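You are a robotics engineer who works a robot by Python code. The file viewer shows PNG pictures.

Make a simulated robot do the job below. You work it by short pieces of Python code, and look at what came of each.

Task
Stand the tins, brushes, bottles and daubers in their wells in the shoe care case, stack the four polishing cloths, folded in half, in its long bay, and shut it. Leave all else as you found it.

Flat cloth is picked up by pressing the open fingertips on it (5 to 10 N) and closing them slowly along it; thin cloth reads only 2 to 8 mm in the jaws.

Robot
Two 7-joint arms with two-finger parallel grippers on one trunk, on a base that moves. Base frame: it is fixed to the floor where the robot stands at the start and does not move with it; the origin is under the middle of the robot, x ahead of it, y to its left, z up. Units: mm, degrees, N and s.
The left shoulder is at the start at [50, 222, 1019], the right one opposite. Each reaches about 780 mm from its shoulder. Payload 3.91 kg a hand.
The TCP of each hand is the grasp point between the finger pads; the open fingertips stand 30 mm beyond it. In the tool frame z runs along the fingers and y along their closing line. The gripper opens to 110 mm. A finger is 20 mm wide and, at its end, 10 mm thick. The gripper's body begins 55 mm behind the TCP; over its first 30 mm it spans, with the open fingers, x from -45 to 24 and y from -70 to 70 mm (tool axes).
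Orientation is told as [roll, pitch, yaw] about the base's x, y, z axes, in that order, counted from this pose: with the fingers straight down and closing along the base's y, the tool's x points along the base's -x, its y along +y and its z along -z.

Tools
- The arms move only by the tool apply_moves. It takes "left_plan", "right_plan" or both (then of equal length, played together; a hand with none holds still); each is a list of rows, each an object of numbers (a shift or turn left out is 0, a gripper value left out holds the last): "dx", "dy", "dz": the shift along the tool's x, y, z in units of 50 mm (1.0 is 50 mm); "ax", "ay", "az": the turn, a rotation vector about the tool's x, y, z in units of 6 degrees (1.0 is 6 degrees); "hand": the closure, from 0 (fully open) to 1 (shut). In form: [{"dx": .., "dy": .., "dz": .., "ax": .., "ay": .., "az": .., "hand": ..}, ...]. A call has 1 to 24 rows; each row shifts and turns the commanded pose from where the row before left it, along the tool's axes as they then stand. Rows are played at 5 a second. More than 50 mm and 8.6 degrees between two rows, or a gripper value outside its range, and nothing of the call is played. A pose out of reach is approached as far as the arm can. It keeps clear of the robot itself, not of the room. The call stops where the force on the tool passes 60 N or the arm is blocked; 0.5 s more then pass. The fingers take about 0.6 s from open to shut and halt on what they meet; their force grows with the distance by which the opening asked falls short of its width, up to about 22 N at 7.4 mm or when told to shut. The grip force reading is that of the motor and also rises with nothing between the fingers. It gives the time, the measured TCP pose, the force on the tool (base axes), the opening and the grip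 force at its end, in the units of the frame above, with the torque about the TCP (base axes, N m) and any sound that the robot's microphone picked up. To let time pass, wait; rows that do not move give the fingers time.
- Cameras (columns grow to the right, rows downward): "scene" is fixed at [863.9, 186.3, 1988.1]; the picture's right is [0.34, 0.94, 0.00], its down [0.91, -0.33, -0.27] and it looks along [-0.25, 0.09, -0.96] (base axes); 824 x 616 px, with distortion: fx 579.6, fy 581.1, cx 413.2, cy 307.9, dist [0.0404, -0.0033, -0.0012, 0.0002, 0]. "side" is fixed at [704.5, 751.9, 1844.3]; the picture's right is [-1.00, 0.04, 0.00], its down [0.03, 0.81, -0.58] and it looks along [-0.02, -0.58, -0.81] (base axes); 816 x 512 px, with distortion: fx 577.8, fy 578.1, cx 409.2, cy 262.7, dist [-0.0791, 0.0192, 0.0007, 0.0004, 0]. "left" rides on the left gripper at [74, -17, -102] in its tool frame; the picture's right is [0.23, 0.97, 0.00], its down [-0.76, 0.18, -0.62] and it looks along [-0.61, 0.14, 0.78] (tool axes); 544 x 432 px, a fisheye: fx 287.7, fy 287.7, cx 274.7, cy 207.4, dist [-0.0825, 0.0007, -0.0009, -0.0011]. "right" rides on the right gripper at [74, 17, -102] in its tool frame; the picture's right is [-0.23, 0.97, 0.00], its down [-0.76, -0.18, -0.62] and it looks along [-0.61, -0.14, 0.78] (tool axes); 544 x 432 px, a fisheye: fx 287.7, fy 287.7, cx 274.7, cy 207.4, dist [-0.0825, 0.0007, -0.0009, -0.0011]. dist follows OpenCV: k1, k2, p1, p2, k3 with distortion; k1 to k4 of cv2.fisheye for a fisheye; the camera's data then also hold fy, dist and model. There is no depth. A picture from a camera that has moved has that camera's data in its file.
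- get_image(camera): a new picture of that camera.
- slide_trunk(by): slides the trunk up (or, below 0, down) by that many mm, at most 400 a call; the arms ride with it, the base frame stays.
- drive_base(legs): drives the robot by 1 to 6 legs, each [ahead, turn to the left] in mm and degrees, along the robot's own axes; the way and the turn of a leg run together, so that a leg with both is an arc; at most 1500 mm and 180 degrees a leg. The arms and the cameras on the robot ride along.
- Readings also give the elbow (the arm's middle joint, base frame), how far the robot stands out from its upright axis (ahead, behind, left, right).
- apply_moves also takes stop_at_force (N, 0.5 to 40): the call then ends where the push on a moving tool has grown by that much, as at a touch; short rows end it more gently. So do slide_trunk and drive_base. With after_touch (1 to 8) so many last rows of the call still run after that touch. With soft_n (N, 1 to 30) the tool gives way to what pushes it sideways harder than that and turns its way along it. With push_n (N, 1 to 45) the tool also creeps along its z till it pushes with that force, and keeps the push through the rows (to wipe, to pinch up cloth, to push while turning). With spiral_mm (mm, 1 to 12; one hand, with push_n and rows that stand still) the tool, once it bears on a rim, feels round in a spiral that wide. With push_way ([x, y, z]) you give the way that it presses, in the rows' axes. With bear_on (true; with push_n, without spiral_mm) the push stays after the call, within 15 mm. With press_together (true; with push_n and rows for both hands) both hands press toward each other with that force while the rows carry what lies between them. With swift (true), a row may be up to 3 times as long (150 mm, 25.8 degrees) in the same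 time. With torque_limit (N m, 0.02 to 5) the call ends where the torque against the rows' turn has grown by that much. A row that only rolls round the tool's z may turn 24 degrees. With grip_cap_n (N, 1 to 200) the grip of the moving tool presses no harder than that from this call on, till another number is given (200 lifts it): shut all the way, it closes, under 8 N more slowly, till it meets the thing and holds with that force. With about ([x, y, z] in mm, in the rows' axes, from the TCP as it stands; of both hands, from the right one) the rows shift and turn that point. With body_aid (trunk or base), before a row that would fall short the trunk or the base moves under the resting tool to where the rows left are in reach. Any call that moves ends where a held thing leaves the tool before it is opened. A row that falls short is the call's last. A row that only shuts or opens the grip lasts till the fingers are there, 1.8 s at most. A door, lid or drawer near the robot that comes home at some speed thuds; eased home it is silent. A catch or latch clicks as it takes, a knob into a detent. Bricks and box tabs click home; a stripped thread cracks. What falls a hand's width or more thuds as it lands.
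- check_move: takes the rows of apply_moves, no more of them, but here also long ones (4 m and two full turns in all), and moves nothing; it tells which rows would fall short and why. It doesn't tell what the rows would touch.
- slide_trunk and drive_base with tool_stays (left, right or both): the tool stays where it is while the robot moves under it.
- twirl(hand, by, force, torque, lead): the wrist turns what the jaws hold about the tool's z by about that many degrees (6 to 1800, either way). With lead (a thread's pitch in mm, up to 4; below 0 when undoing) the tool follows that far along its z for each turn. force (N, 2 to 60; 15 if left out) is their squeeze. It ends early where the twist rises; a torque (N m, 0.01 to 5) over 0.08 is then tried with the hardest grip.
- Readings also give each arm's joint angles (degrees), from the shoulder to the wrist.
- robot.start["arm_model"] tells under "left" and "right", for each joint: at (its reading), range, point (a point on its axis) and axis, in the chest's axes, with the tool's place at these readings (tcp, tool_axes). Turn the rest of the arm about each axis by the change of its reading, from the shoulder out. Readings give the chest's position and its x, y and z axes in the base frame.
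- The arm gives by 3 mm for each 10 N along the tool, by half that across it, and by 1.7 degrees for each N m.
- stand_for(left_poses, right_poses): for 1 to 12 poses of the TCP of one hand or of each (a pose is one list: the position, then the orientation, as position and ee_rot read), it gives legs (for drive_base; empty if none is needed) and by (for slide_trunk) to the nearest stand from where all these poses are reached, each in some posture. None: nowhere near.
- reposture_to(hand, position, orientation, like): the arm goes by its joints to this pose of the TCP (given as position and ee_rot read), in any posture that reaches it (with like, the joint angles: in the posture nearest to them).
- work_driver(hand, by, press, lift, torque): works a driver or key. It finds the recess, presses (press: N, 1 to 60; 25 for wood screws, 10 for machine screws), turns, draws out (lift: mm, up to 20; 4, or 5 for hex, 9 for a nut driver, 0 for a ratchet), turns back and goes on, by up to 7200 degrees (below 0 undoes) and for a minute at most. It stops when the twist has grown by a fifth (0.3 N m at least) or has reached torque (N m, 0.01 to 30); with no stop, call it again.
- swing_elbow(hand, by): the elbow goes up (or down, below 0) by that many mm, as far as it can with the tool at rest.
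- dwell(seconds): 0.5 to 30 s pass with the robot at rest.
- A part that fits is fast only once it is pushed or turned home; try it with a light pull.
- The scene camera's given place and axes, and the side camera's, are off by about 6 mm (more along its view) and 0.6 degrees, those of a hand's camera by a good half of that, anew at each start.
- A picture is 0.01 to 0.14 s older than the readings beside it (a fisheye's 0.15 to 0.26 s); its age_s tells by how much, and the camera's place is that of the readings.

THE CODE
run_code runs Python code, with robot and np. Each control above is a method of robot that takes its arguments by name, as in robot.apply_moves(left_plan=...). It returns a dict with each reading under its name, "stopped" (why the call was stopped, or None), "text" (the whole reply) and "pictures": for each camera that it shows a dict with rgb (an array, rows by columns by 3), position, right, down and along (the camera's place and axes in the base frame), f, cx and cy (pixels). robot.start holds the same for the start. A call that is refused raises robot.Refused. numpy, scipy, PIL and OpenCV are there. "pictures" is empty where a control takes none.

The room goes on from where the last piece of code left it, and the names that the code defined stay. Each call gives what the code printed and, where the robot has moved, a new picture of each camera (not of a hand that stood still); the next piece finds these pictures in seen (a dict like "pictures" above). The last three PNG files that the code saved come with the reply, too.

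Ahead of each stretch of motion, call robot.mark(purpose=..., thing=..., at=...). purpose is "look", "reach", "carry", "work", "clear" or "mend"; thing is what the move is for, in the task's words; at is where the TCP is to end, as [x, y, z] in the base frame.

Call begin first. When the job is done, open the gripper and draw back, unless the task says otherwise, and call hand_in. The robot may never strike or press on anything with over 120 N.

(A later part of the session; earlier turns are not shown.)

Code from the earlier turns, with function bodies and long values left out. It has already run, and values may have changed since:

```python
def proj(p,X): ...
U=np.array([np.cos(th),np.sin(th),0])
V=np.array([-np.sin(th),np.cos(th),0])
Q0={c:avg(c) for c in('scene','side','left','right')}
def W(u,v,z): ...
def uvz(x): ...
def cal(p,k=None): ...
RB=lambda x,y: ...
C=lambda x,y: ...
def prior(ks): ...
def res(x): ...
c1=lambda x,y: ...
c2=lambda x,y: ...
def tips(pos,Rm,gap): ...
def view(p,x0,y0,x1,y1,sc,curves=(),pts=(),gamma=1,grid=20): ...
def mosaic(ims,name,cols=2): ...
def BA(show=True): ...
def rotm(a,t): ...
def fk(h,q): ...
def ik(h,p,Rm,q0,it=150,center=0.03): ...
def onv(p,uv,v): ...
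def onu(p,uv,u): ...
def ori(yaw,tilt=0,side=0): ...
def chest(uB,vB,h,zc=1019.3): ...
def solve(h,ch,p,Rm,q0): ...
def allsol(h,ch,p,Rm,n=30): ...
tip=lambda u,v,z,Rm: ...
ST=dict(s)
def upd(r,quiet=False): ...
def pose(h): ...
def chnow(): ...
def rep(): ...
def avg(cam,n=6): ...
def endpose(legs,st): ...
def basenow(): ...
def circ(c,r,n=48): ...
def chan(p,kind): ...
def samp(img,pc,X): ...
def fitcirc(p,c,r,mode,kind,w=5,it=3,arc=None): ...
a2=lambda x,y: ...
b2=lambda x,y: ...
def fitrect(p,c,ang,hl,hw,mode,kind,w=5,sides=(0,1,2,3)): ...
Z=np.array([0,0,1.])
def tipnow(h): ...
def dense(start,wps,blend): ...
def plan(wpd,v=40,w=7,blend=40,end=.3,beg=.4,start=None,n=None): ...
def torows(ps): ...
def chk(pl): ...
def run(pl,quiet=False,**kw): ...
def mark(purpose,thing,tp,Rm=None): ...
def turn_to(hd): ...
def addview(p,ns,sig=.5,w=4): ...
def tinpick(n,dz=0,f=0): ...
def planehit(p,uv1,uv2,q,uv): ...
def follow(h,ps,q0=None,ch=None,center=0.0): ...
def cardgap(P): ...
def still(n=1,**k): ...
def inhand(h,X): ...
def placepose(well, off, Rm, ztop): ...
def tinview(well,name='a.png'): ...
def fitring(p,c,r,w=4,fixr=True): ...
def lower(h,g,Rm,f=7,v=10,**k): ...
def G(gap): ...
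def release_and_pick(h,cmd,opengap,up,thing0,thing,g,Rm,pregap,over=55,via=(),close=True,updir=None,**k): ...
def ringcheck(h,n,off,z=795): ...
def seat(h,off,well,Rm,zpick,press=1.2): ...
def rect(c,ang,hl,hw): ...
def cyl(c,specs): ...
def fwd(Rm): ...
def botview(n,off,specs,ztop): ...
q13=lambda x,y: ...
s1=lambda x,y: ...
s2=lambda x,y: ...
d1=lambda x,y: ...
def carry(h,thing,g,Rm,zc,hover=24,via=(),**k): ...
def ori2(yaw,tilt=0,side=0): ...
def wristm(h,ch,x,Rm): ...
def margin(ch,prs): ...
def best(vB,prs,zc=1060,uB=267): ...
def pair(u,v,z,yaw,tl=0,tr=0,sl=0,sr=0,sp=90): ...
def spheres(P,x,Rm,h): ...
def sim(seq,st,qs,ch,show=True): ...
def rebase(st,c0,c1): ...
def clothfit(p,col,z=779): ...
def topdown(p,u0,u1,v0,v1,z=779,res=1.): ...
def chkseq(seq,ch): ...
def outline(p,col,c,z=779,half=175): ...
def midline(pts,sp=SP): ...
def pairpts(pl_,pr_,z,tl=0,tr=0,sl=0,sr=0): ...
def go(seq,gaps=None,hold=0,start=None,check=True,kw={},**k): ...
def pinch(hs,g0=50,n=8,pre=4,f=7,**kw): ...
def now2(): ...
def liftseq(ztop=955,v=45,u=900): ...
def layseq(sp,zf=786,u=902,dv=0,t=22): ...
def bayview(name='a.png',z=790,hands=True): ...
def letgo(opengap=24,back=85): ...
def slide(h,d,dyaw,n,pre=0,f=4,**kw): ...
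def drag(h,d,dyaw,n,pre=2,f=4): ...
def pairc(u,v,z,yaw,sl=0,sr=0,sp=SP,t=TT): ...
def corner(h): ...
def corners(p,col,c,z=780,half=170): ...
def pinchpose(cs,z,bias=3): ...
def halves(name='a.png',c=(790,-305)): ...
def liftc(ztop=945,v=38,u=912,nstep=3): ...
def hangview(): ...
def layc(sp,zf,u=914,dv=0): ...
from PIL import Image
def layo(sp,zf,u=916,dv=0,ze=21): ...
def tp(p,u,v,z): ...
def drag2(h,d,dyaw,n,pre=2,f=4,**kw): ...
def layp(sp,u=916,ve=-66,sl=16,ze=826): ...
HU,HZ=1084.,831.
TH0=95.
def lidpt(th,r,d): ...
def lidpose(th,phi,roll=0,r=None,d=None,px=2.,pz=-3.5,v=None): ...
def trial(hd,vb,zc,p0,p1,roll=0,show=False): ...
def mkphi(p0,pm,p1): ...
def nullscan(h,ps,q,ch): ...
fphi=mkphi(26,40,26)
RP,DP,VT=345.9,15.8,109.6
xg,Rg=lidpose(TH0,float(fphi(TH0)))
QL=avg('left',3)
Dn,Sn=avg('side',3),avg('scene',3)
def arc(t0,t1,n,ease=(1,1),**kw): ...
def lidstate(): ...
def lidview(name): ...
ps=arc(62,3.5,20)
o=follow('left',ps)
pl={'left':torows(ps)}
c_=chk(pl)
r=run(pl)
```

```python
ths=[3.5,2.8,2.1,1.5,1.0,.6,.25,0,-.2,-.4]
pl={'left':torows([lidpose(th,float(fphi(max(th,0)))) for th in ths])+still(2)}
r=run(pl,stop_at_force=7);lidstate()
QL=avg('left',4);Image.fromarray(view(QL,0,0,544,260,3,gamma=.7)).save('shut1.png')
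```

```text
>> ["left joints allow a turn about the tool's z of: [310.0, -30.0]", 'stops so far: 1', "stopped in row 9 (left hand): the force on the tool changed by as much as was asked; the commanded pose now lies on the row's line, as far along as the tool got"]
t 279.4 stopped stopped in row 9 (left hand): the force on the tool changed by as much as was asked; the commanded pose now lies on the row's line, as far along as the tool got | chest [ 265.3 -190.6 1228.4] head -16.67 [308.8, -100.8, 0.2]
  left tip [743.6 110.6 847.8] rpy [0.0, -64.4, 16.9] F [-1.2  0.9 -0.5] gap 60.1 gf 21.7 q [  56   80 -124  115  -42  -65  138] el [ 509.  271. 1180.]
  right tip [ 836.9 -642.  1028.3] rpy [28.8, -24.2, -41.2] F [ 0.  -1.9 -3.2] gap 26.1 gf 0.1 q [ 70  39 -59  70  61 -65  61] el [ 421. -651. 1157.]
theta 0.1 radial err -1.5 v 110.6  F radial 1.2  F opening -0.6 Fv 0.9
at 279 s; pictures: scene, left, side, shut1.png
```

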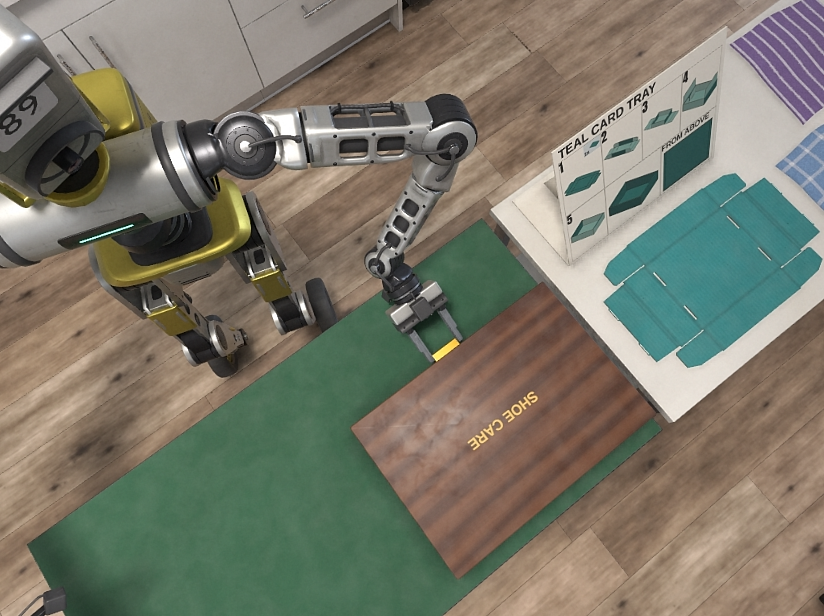

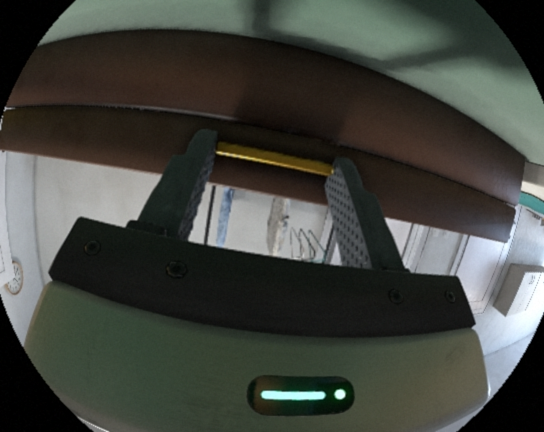

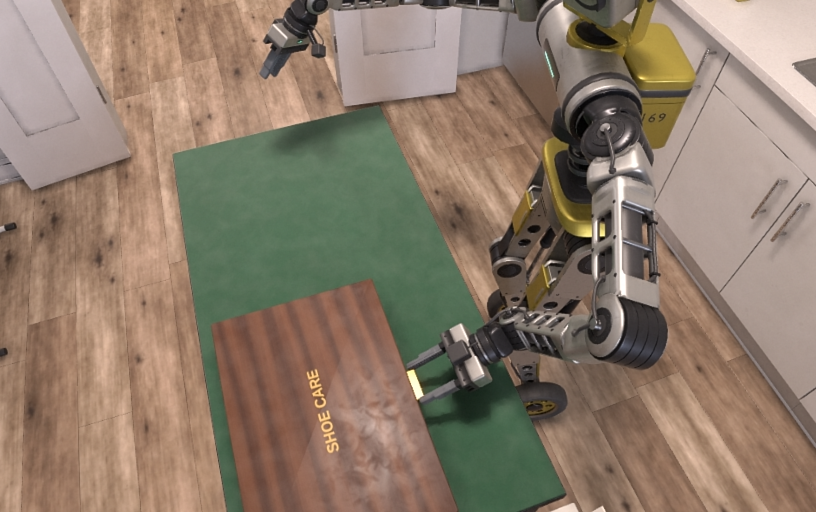

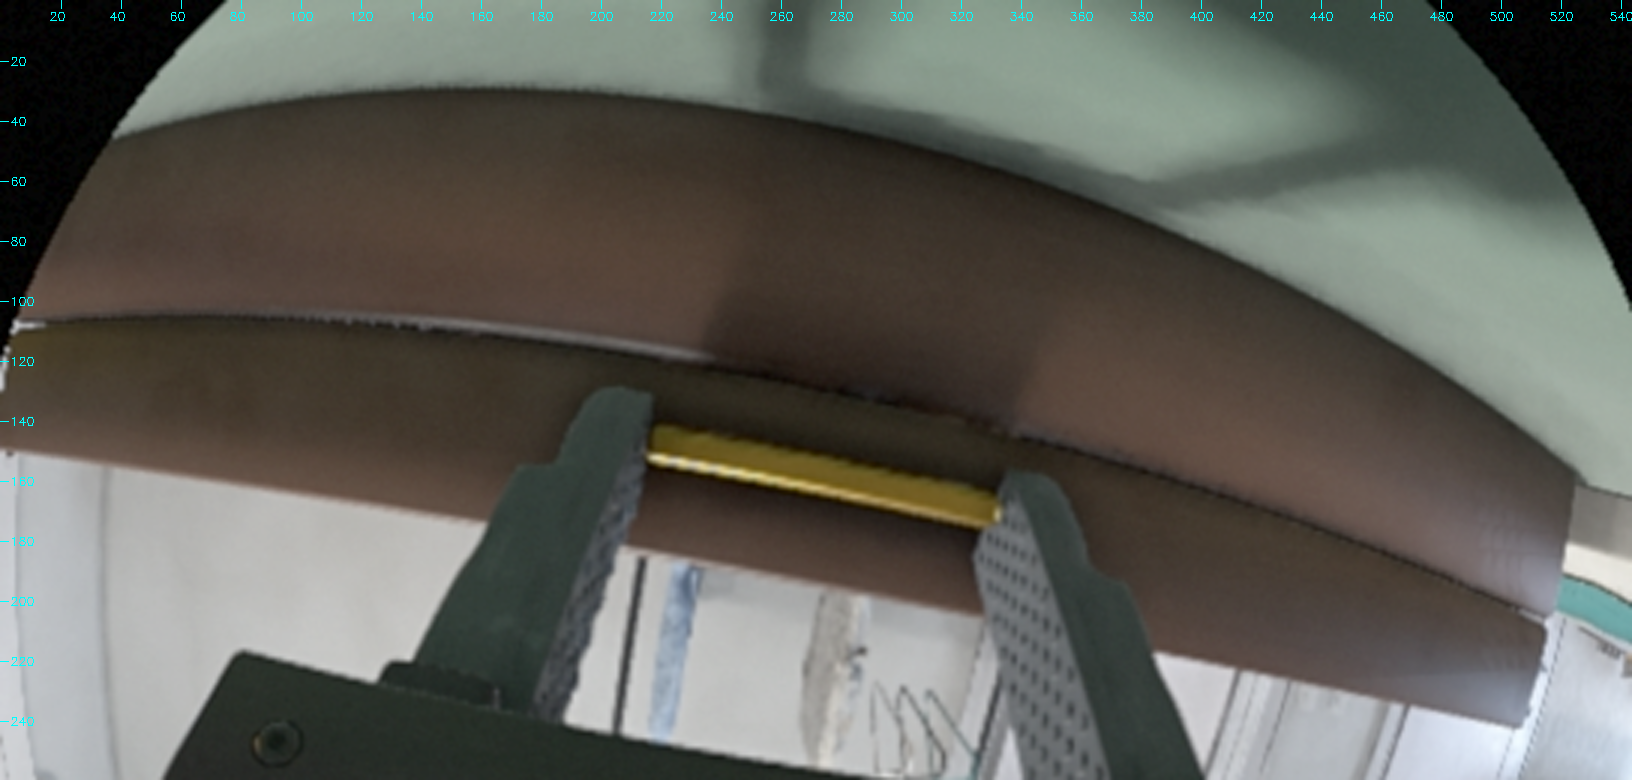

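```python
x,Rm=tipnow('left')
w1=(x-35*Rm[:,2],Rm);w2=(x-75*U+105*Z+10*V,ori2(0,48))
pl=plan({'left':[w1,w2]},v=28,w=6,blend=20)
o=follow('left',pl['left_ps']);print('card',round(min(cardgap(t[2]) for t in o)),'e',max(t[1] for t in o),o[-1][0].round())
c_=chk(pl);print(c_);assert 'short' not in c_,c_
mark('clear','lid of the shoe care case',*w2)
r=run({'left':still(1,hand=0.),'right':still(1,hand=0.)},True)
pl['left']+=still(1)
r=run(pl)
Dn,Sn,QL=avg('side',4),avg('scene',4),avg('left',3)
top=[W(u_,v_,864.5) for u_ in(750,1081) for v_ in(-128,350)]
mosaic([view(Sn,330,260,680,600,2.6,pts=top),view(Dn,180,250,500,512,2.8,pts=top)],'final.png')
S0=Q0['scene']['rgb'] if isinstance(Q0,dict) else None
Image.fromarray(np.hstack([S0,Sn['rgb']])).save('cmp.png')
```

```text
card 227 e 21.56831231411238 [  53.  113. -104.  140.  -15.  -37.  109.]
left hand would fall short: row 7 (row 7: joint 4 at its end (1 is at the shoulder); short by 8.0 mm and 1.0 degrees; the last pose is in reach with the trunk moved by -300.0 mm; with body_aid the robot looks for a place from which the rows are in reach)
Traceback (most recent call last):
  File "code115", line 6, in <module>
    c_=chk(pl);print(c_);assert 'short' not in c_,c_
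                                ^^^^^^^^^^^^^^^^^
AssertionError: left hand would fall short: row 7 (row 7: joint 4 at its end (1 is at the shoulder); short by 8.0 mm and 1.0 degrees; the last pose is in reach with the trunk moved by -300.0 mm; with body_aid the robot looks for a place from which the rows are in reach)
at 279 s; pictures: scene, side
```

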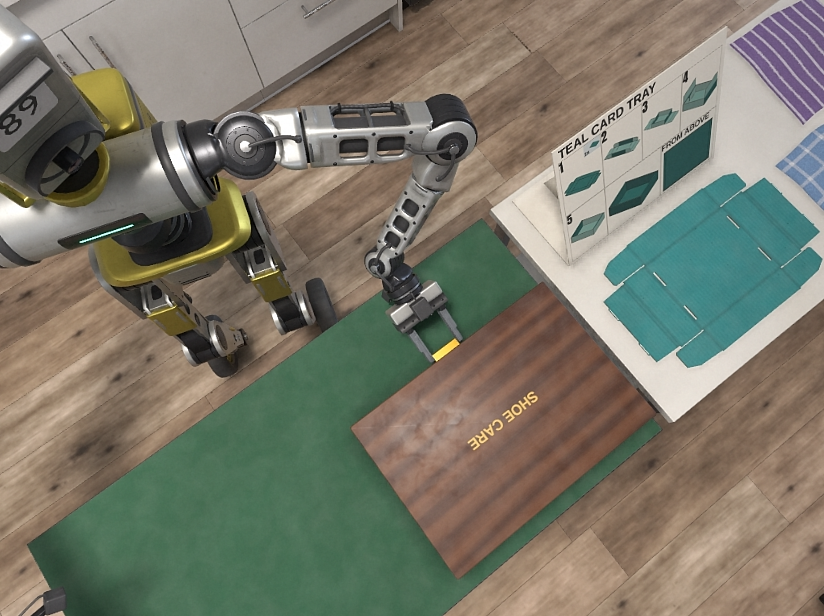

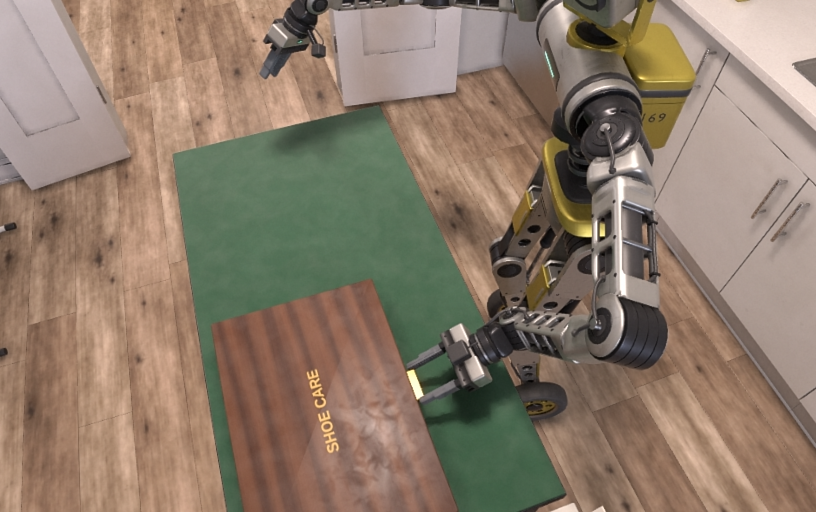

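```python
x,Rm=tipnow('left')
w1=(x-32*Rm[:,2],Rm);w2=(W(672,135,928),ori2(0,30))
pl=plan({'left':[w1,w2]},v=28,w=6,blend=20)
o=follow('left',pl['left_ps']);print('card',round(min(cardgap(t[2]) for t in o)),'e',max(t[1] for t in o),o[-1][0].round())
c_=chk(pl);print(c_);assert 'short' not in c_,c_
mark('clear','lid of the shoe care case',*w2)
r=run({'left':still(1,hand=0.),'right':still(1,hand=0.)},True)
pl['left']+=still(1)
r=run(pl)
Dn,Sn,QL=avg('side',4),avg('scene',4),avg('left',3)
top=[W(u_,v_,864.5) for u_ in(750,1081) for v_ in(-128,350)]
mosaic([view(Sn,330,260,680,600,2.6,pts=top),view(Dn,180,250,500,512,2.8,pts=top)],'final.png')
try:
    Image.fromarray(np.hstack([robot.start['pictures']['scene']['rgb'],Sn['rgb']])).save('cmp.png')
    Image.fromarray(np.hstack([robot.start['pictures']['side']['rgb'],Dn['rgb']])).save('cmp2.png')
except Exception as e: print(e)
```

```text
card 227 e 0.019209747632128276 [ 54. 111. -91. 137.  36. -42.  72.]
every row is in reach
  >> ['left_mean force: [-2.08, -0.71, -0.87]', 'right_mean force: [0.6, -1.72, -3.18]', "left joints allow a turn about the tool's z of: [310.0, -30.0]", "right joints allow a turn about the tool's z of: [180.0, -240.0]", 'stops so far: 1']
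  >> ["left joints allow a turn about the tool's z of: [350.0, -150.0]", 'stops so far: 1']
t 282.3 stopped None | chest [ 265.1 -190.7 1228.5] head -16.67 [308.8, -100.8, 0.2]
  left tip [672.  133.7 927.9] rpy [0.0, -29.9, 16.9] F [-1.2 -1.1 -1.2] gap 109.6 gf 0.0 q [ 52 111 -90 138  36 -42  72] el [ 393.  301. 1282.]
  right tip [ 837.  -642.1 1028.4] rpy [28.8, -24.2, -41.2] F [-0.  -2.1 -3.4] gap 110.0 gf 0.1 q [ 70  39 -59  70  61 -65  61] el [ 421. -651. 1157.]
at 282 s; pictures: scene, right, left, side, final.png, cmp.png, cmp2.png
```

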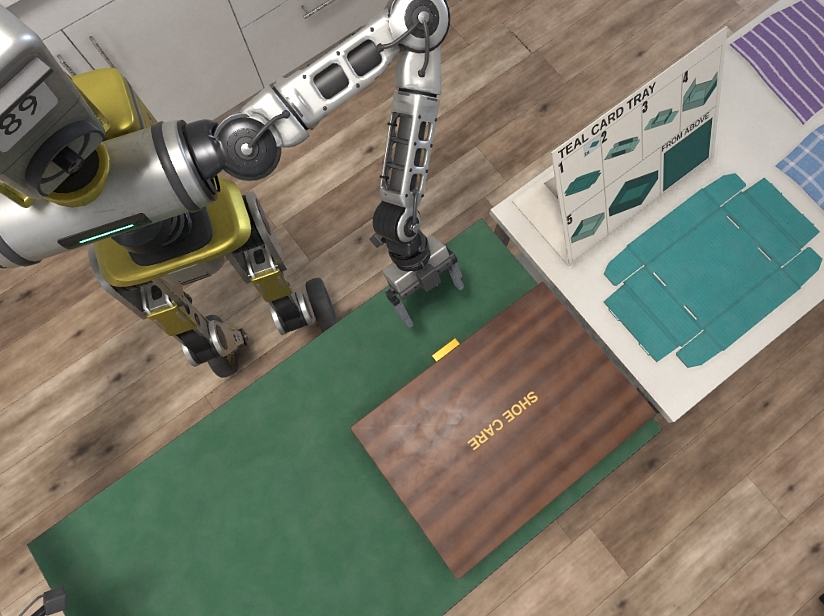

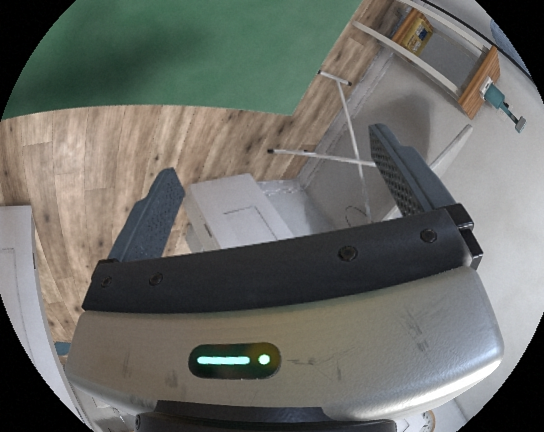

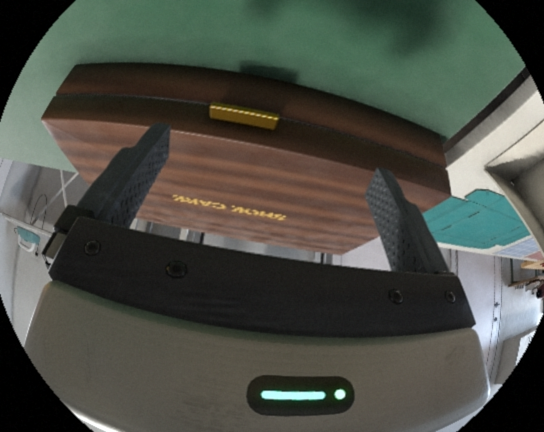

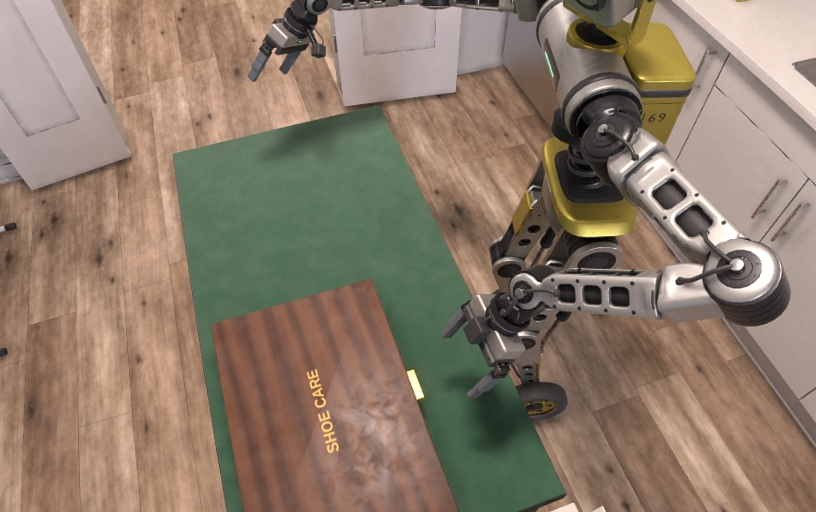

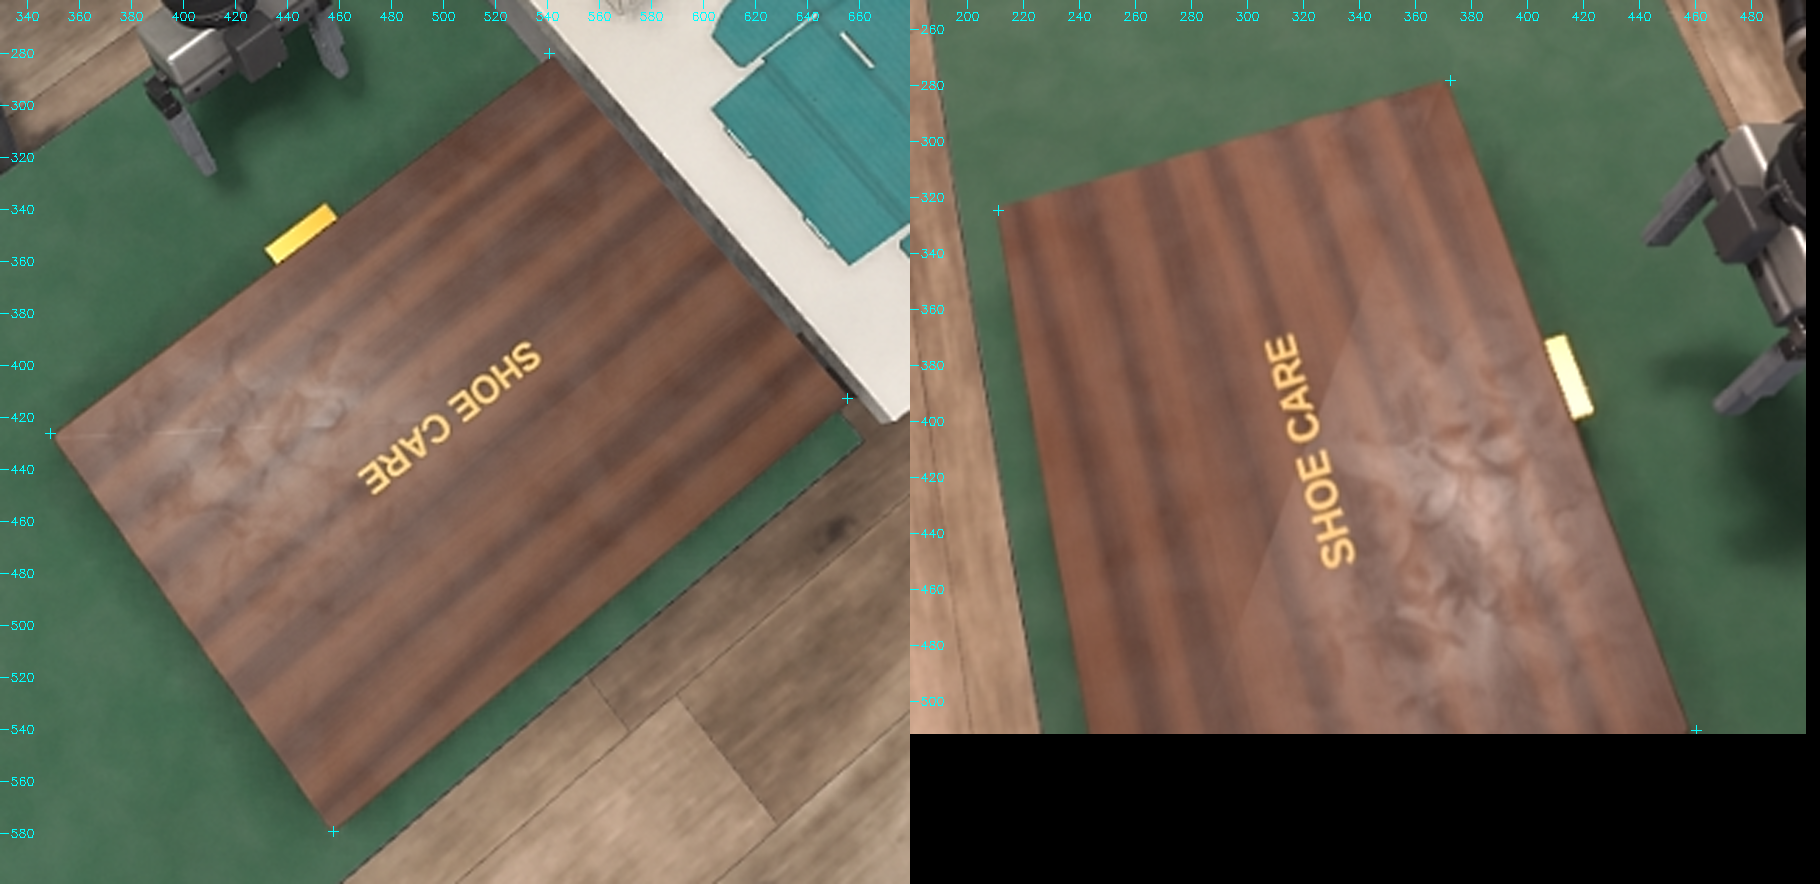

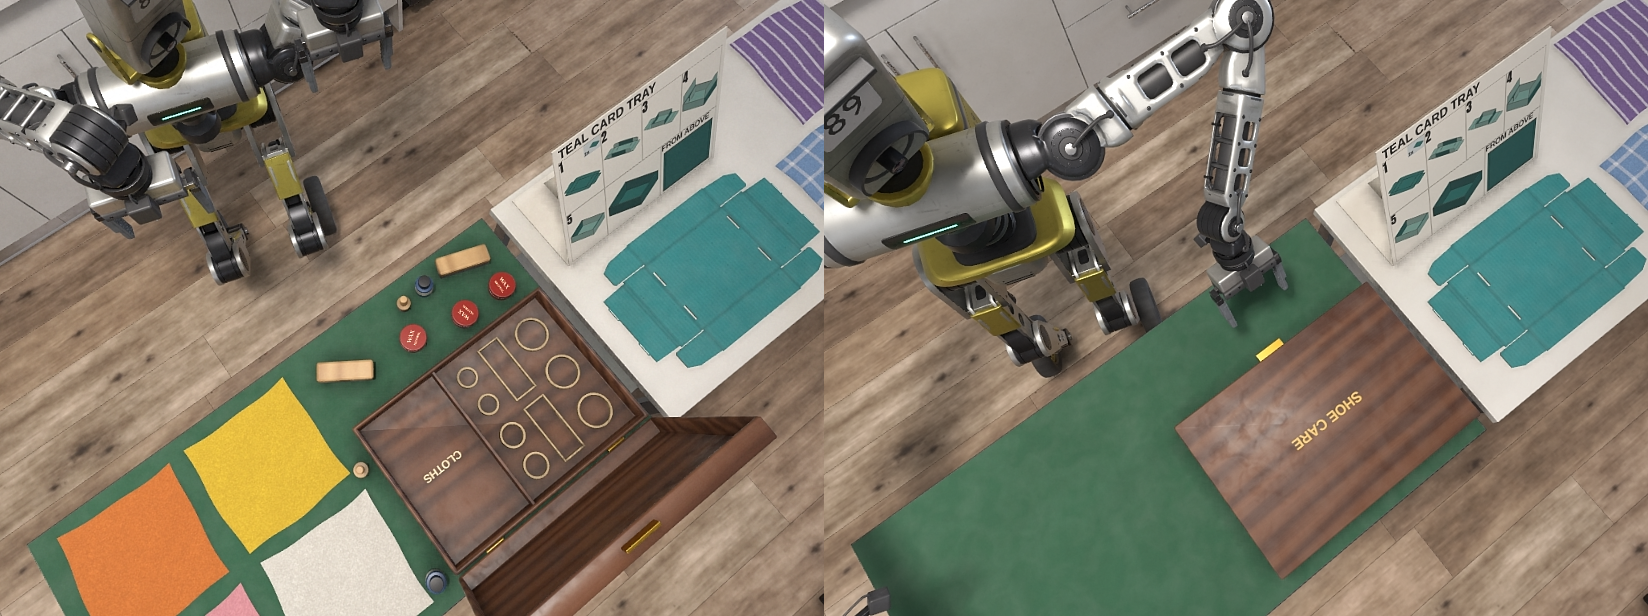

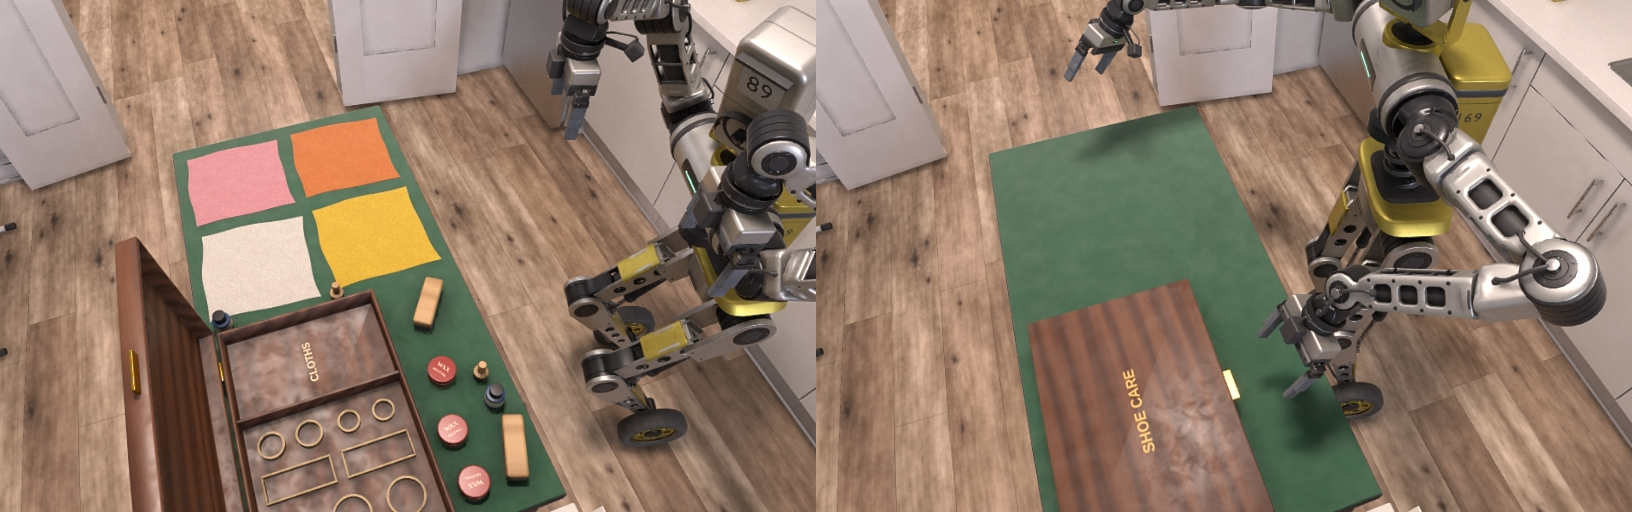

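Request:
hand_in()

```text
Handed in.
```

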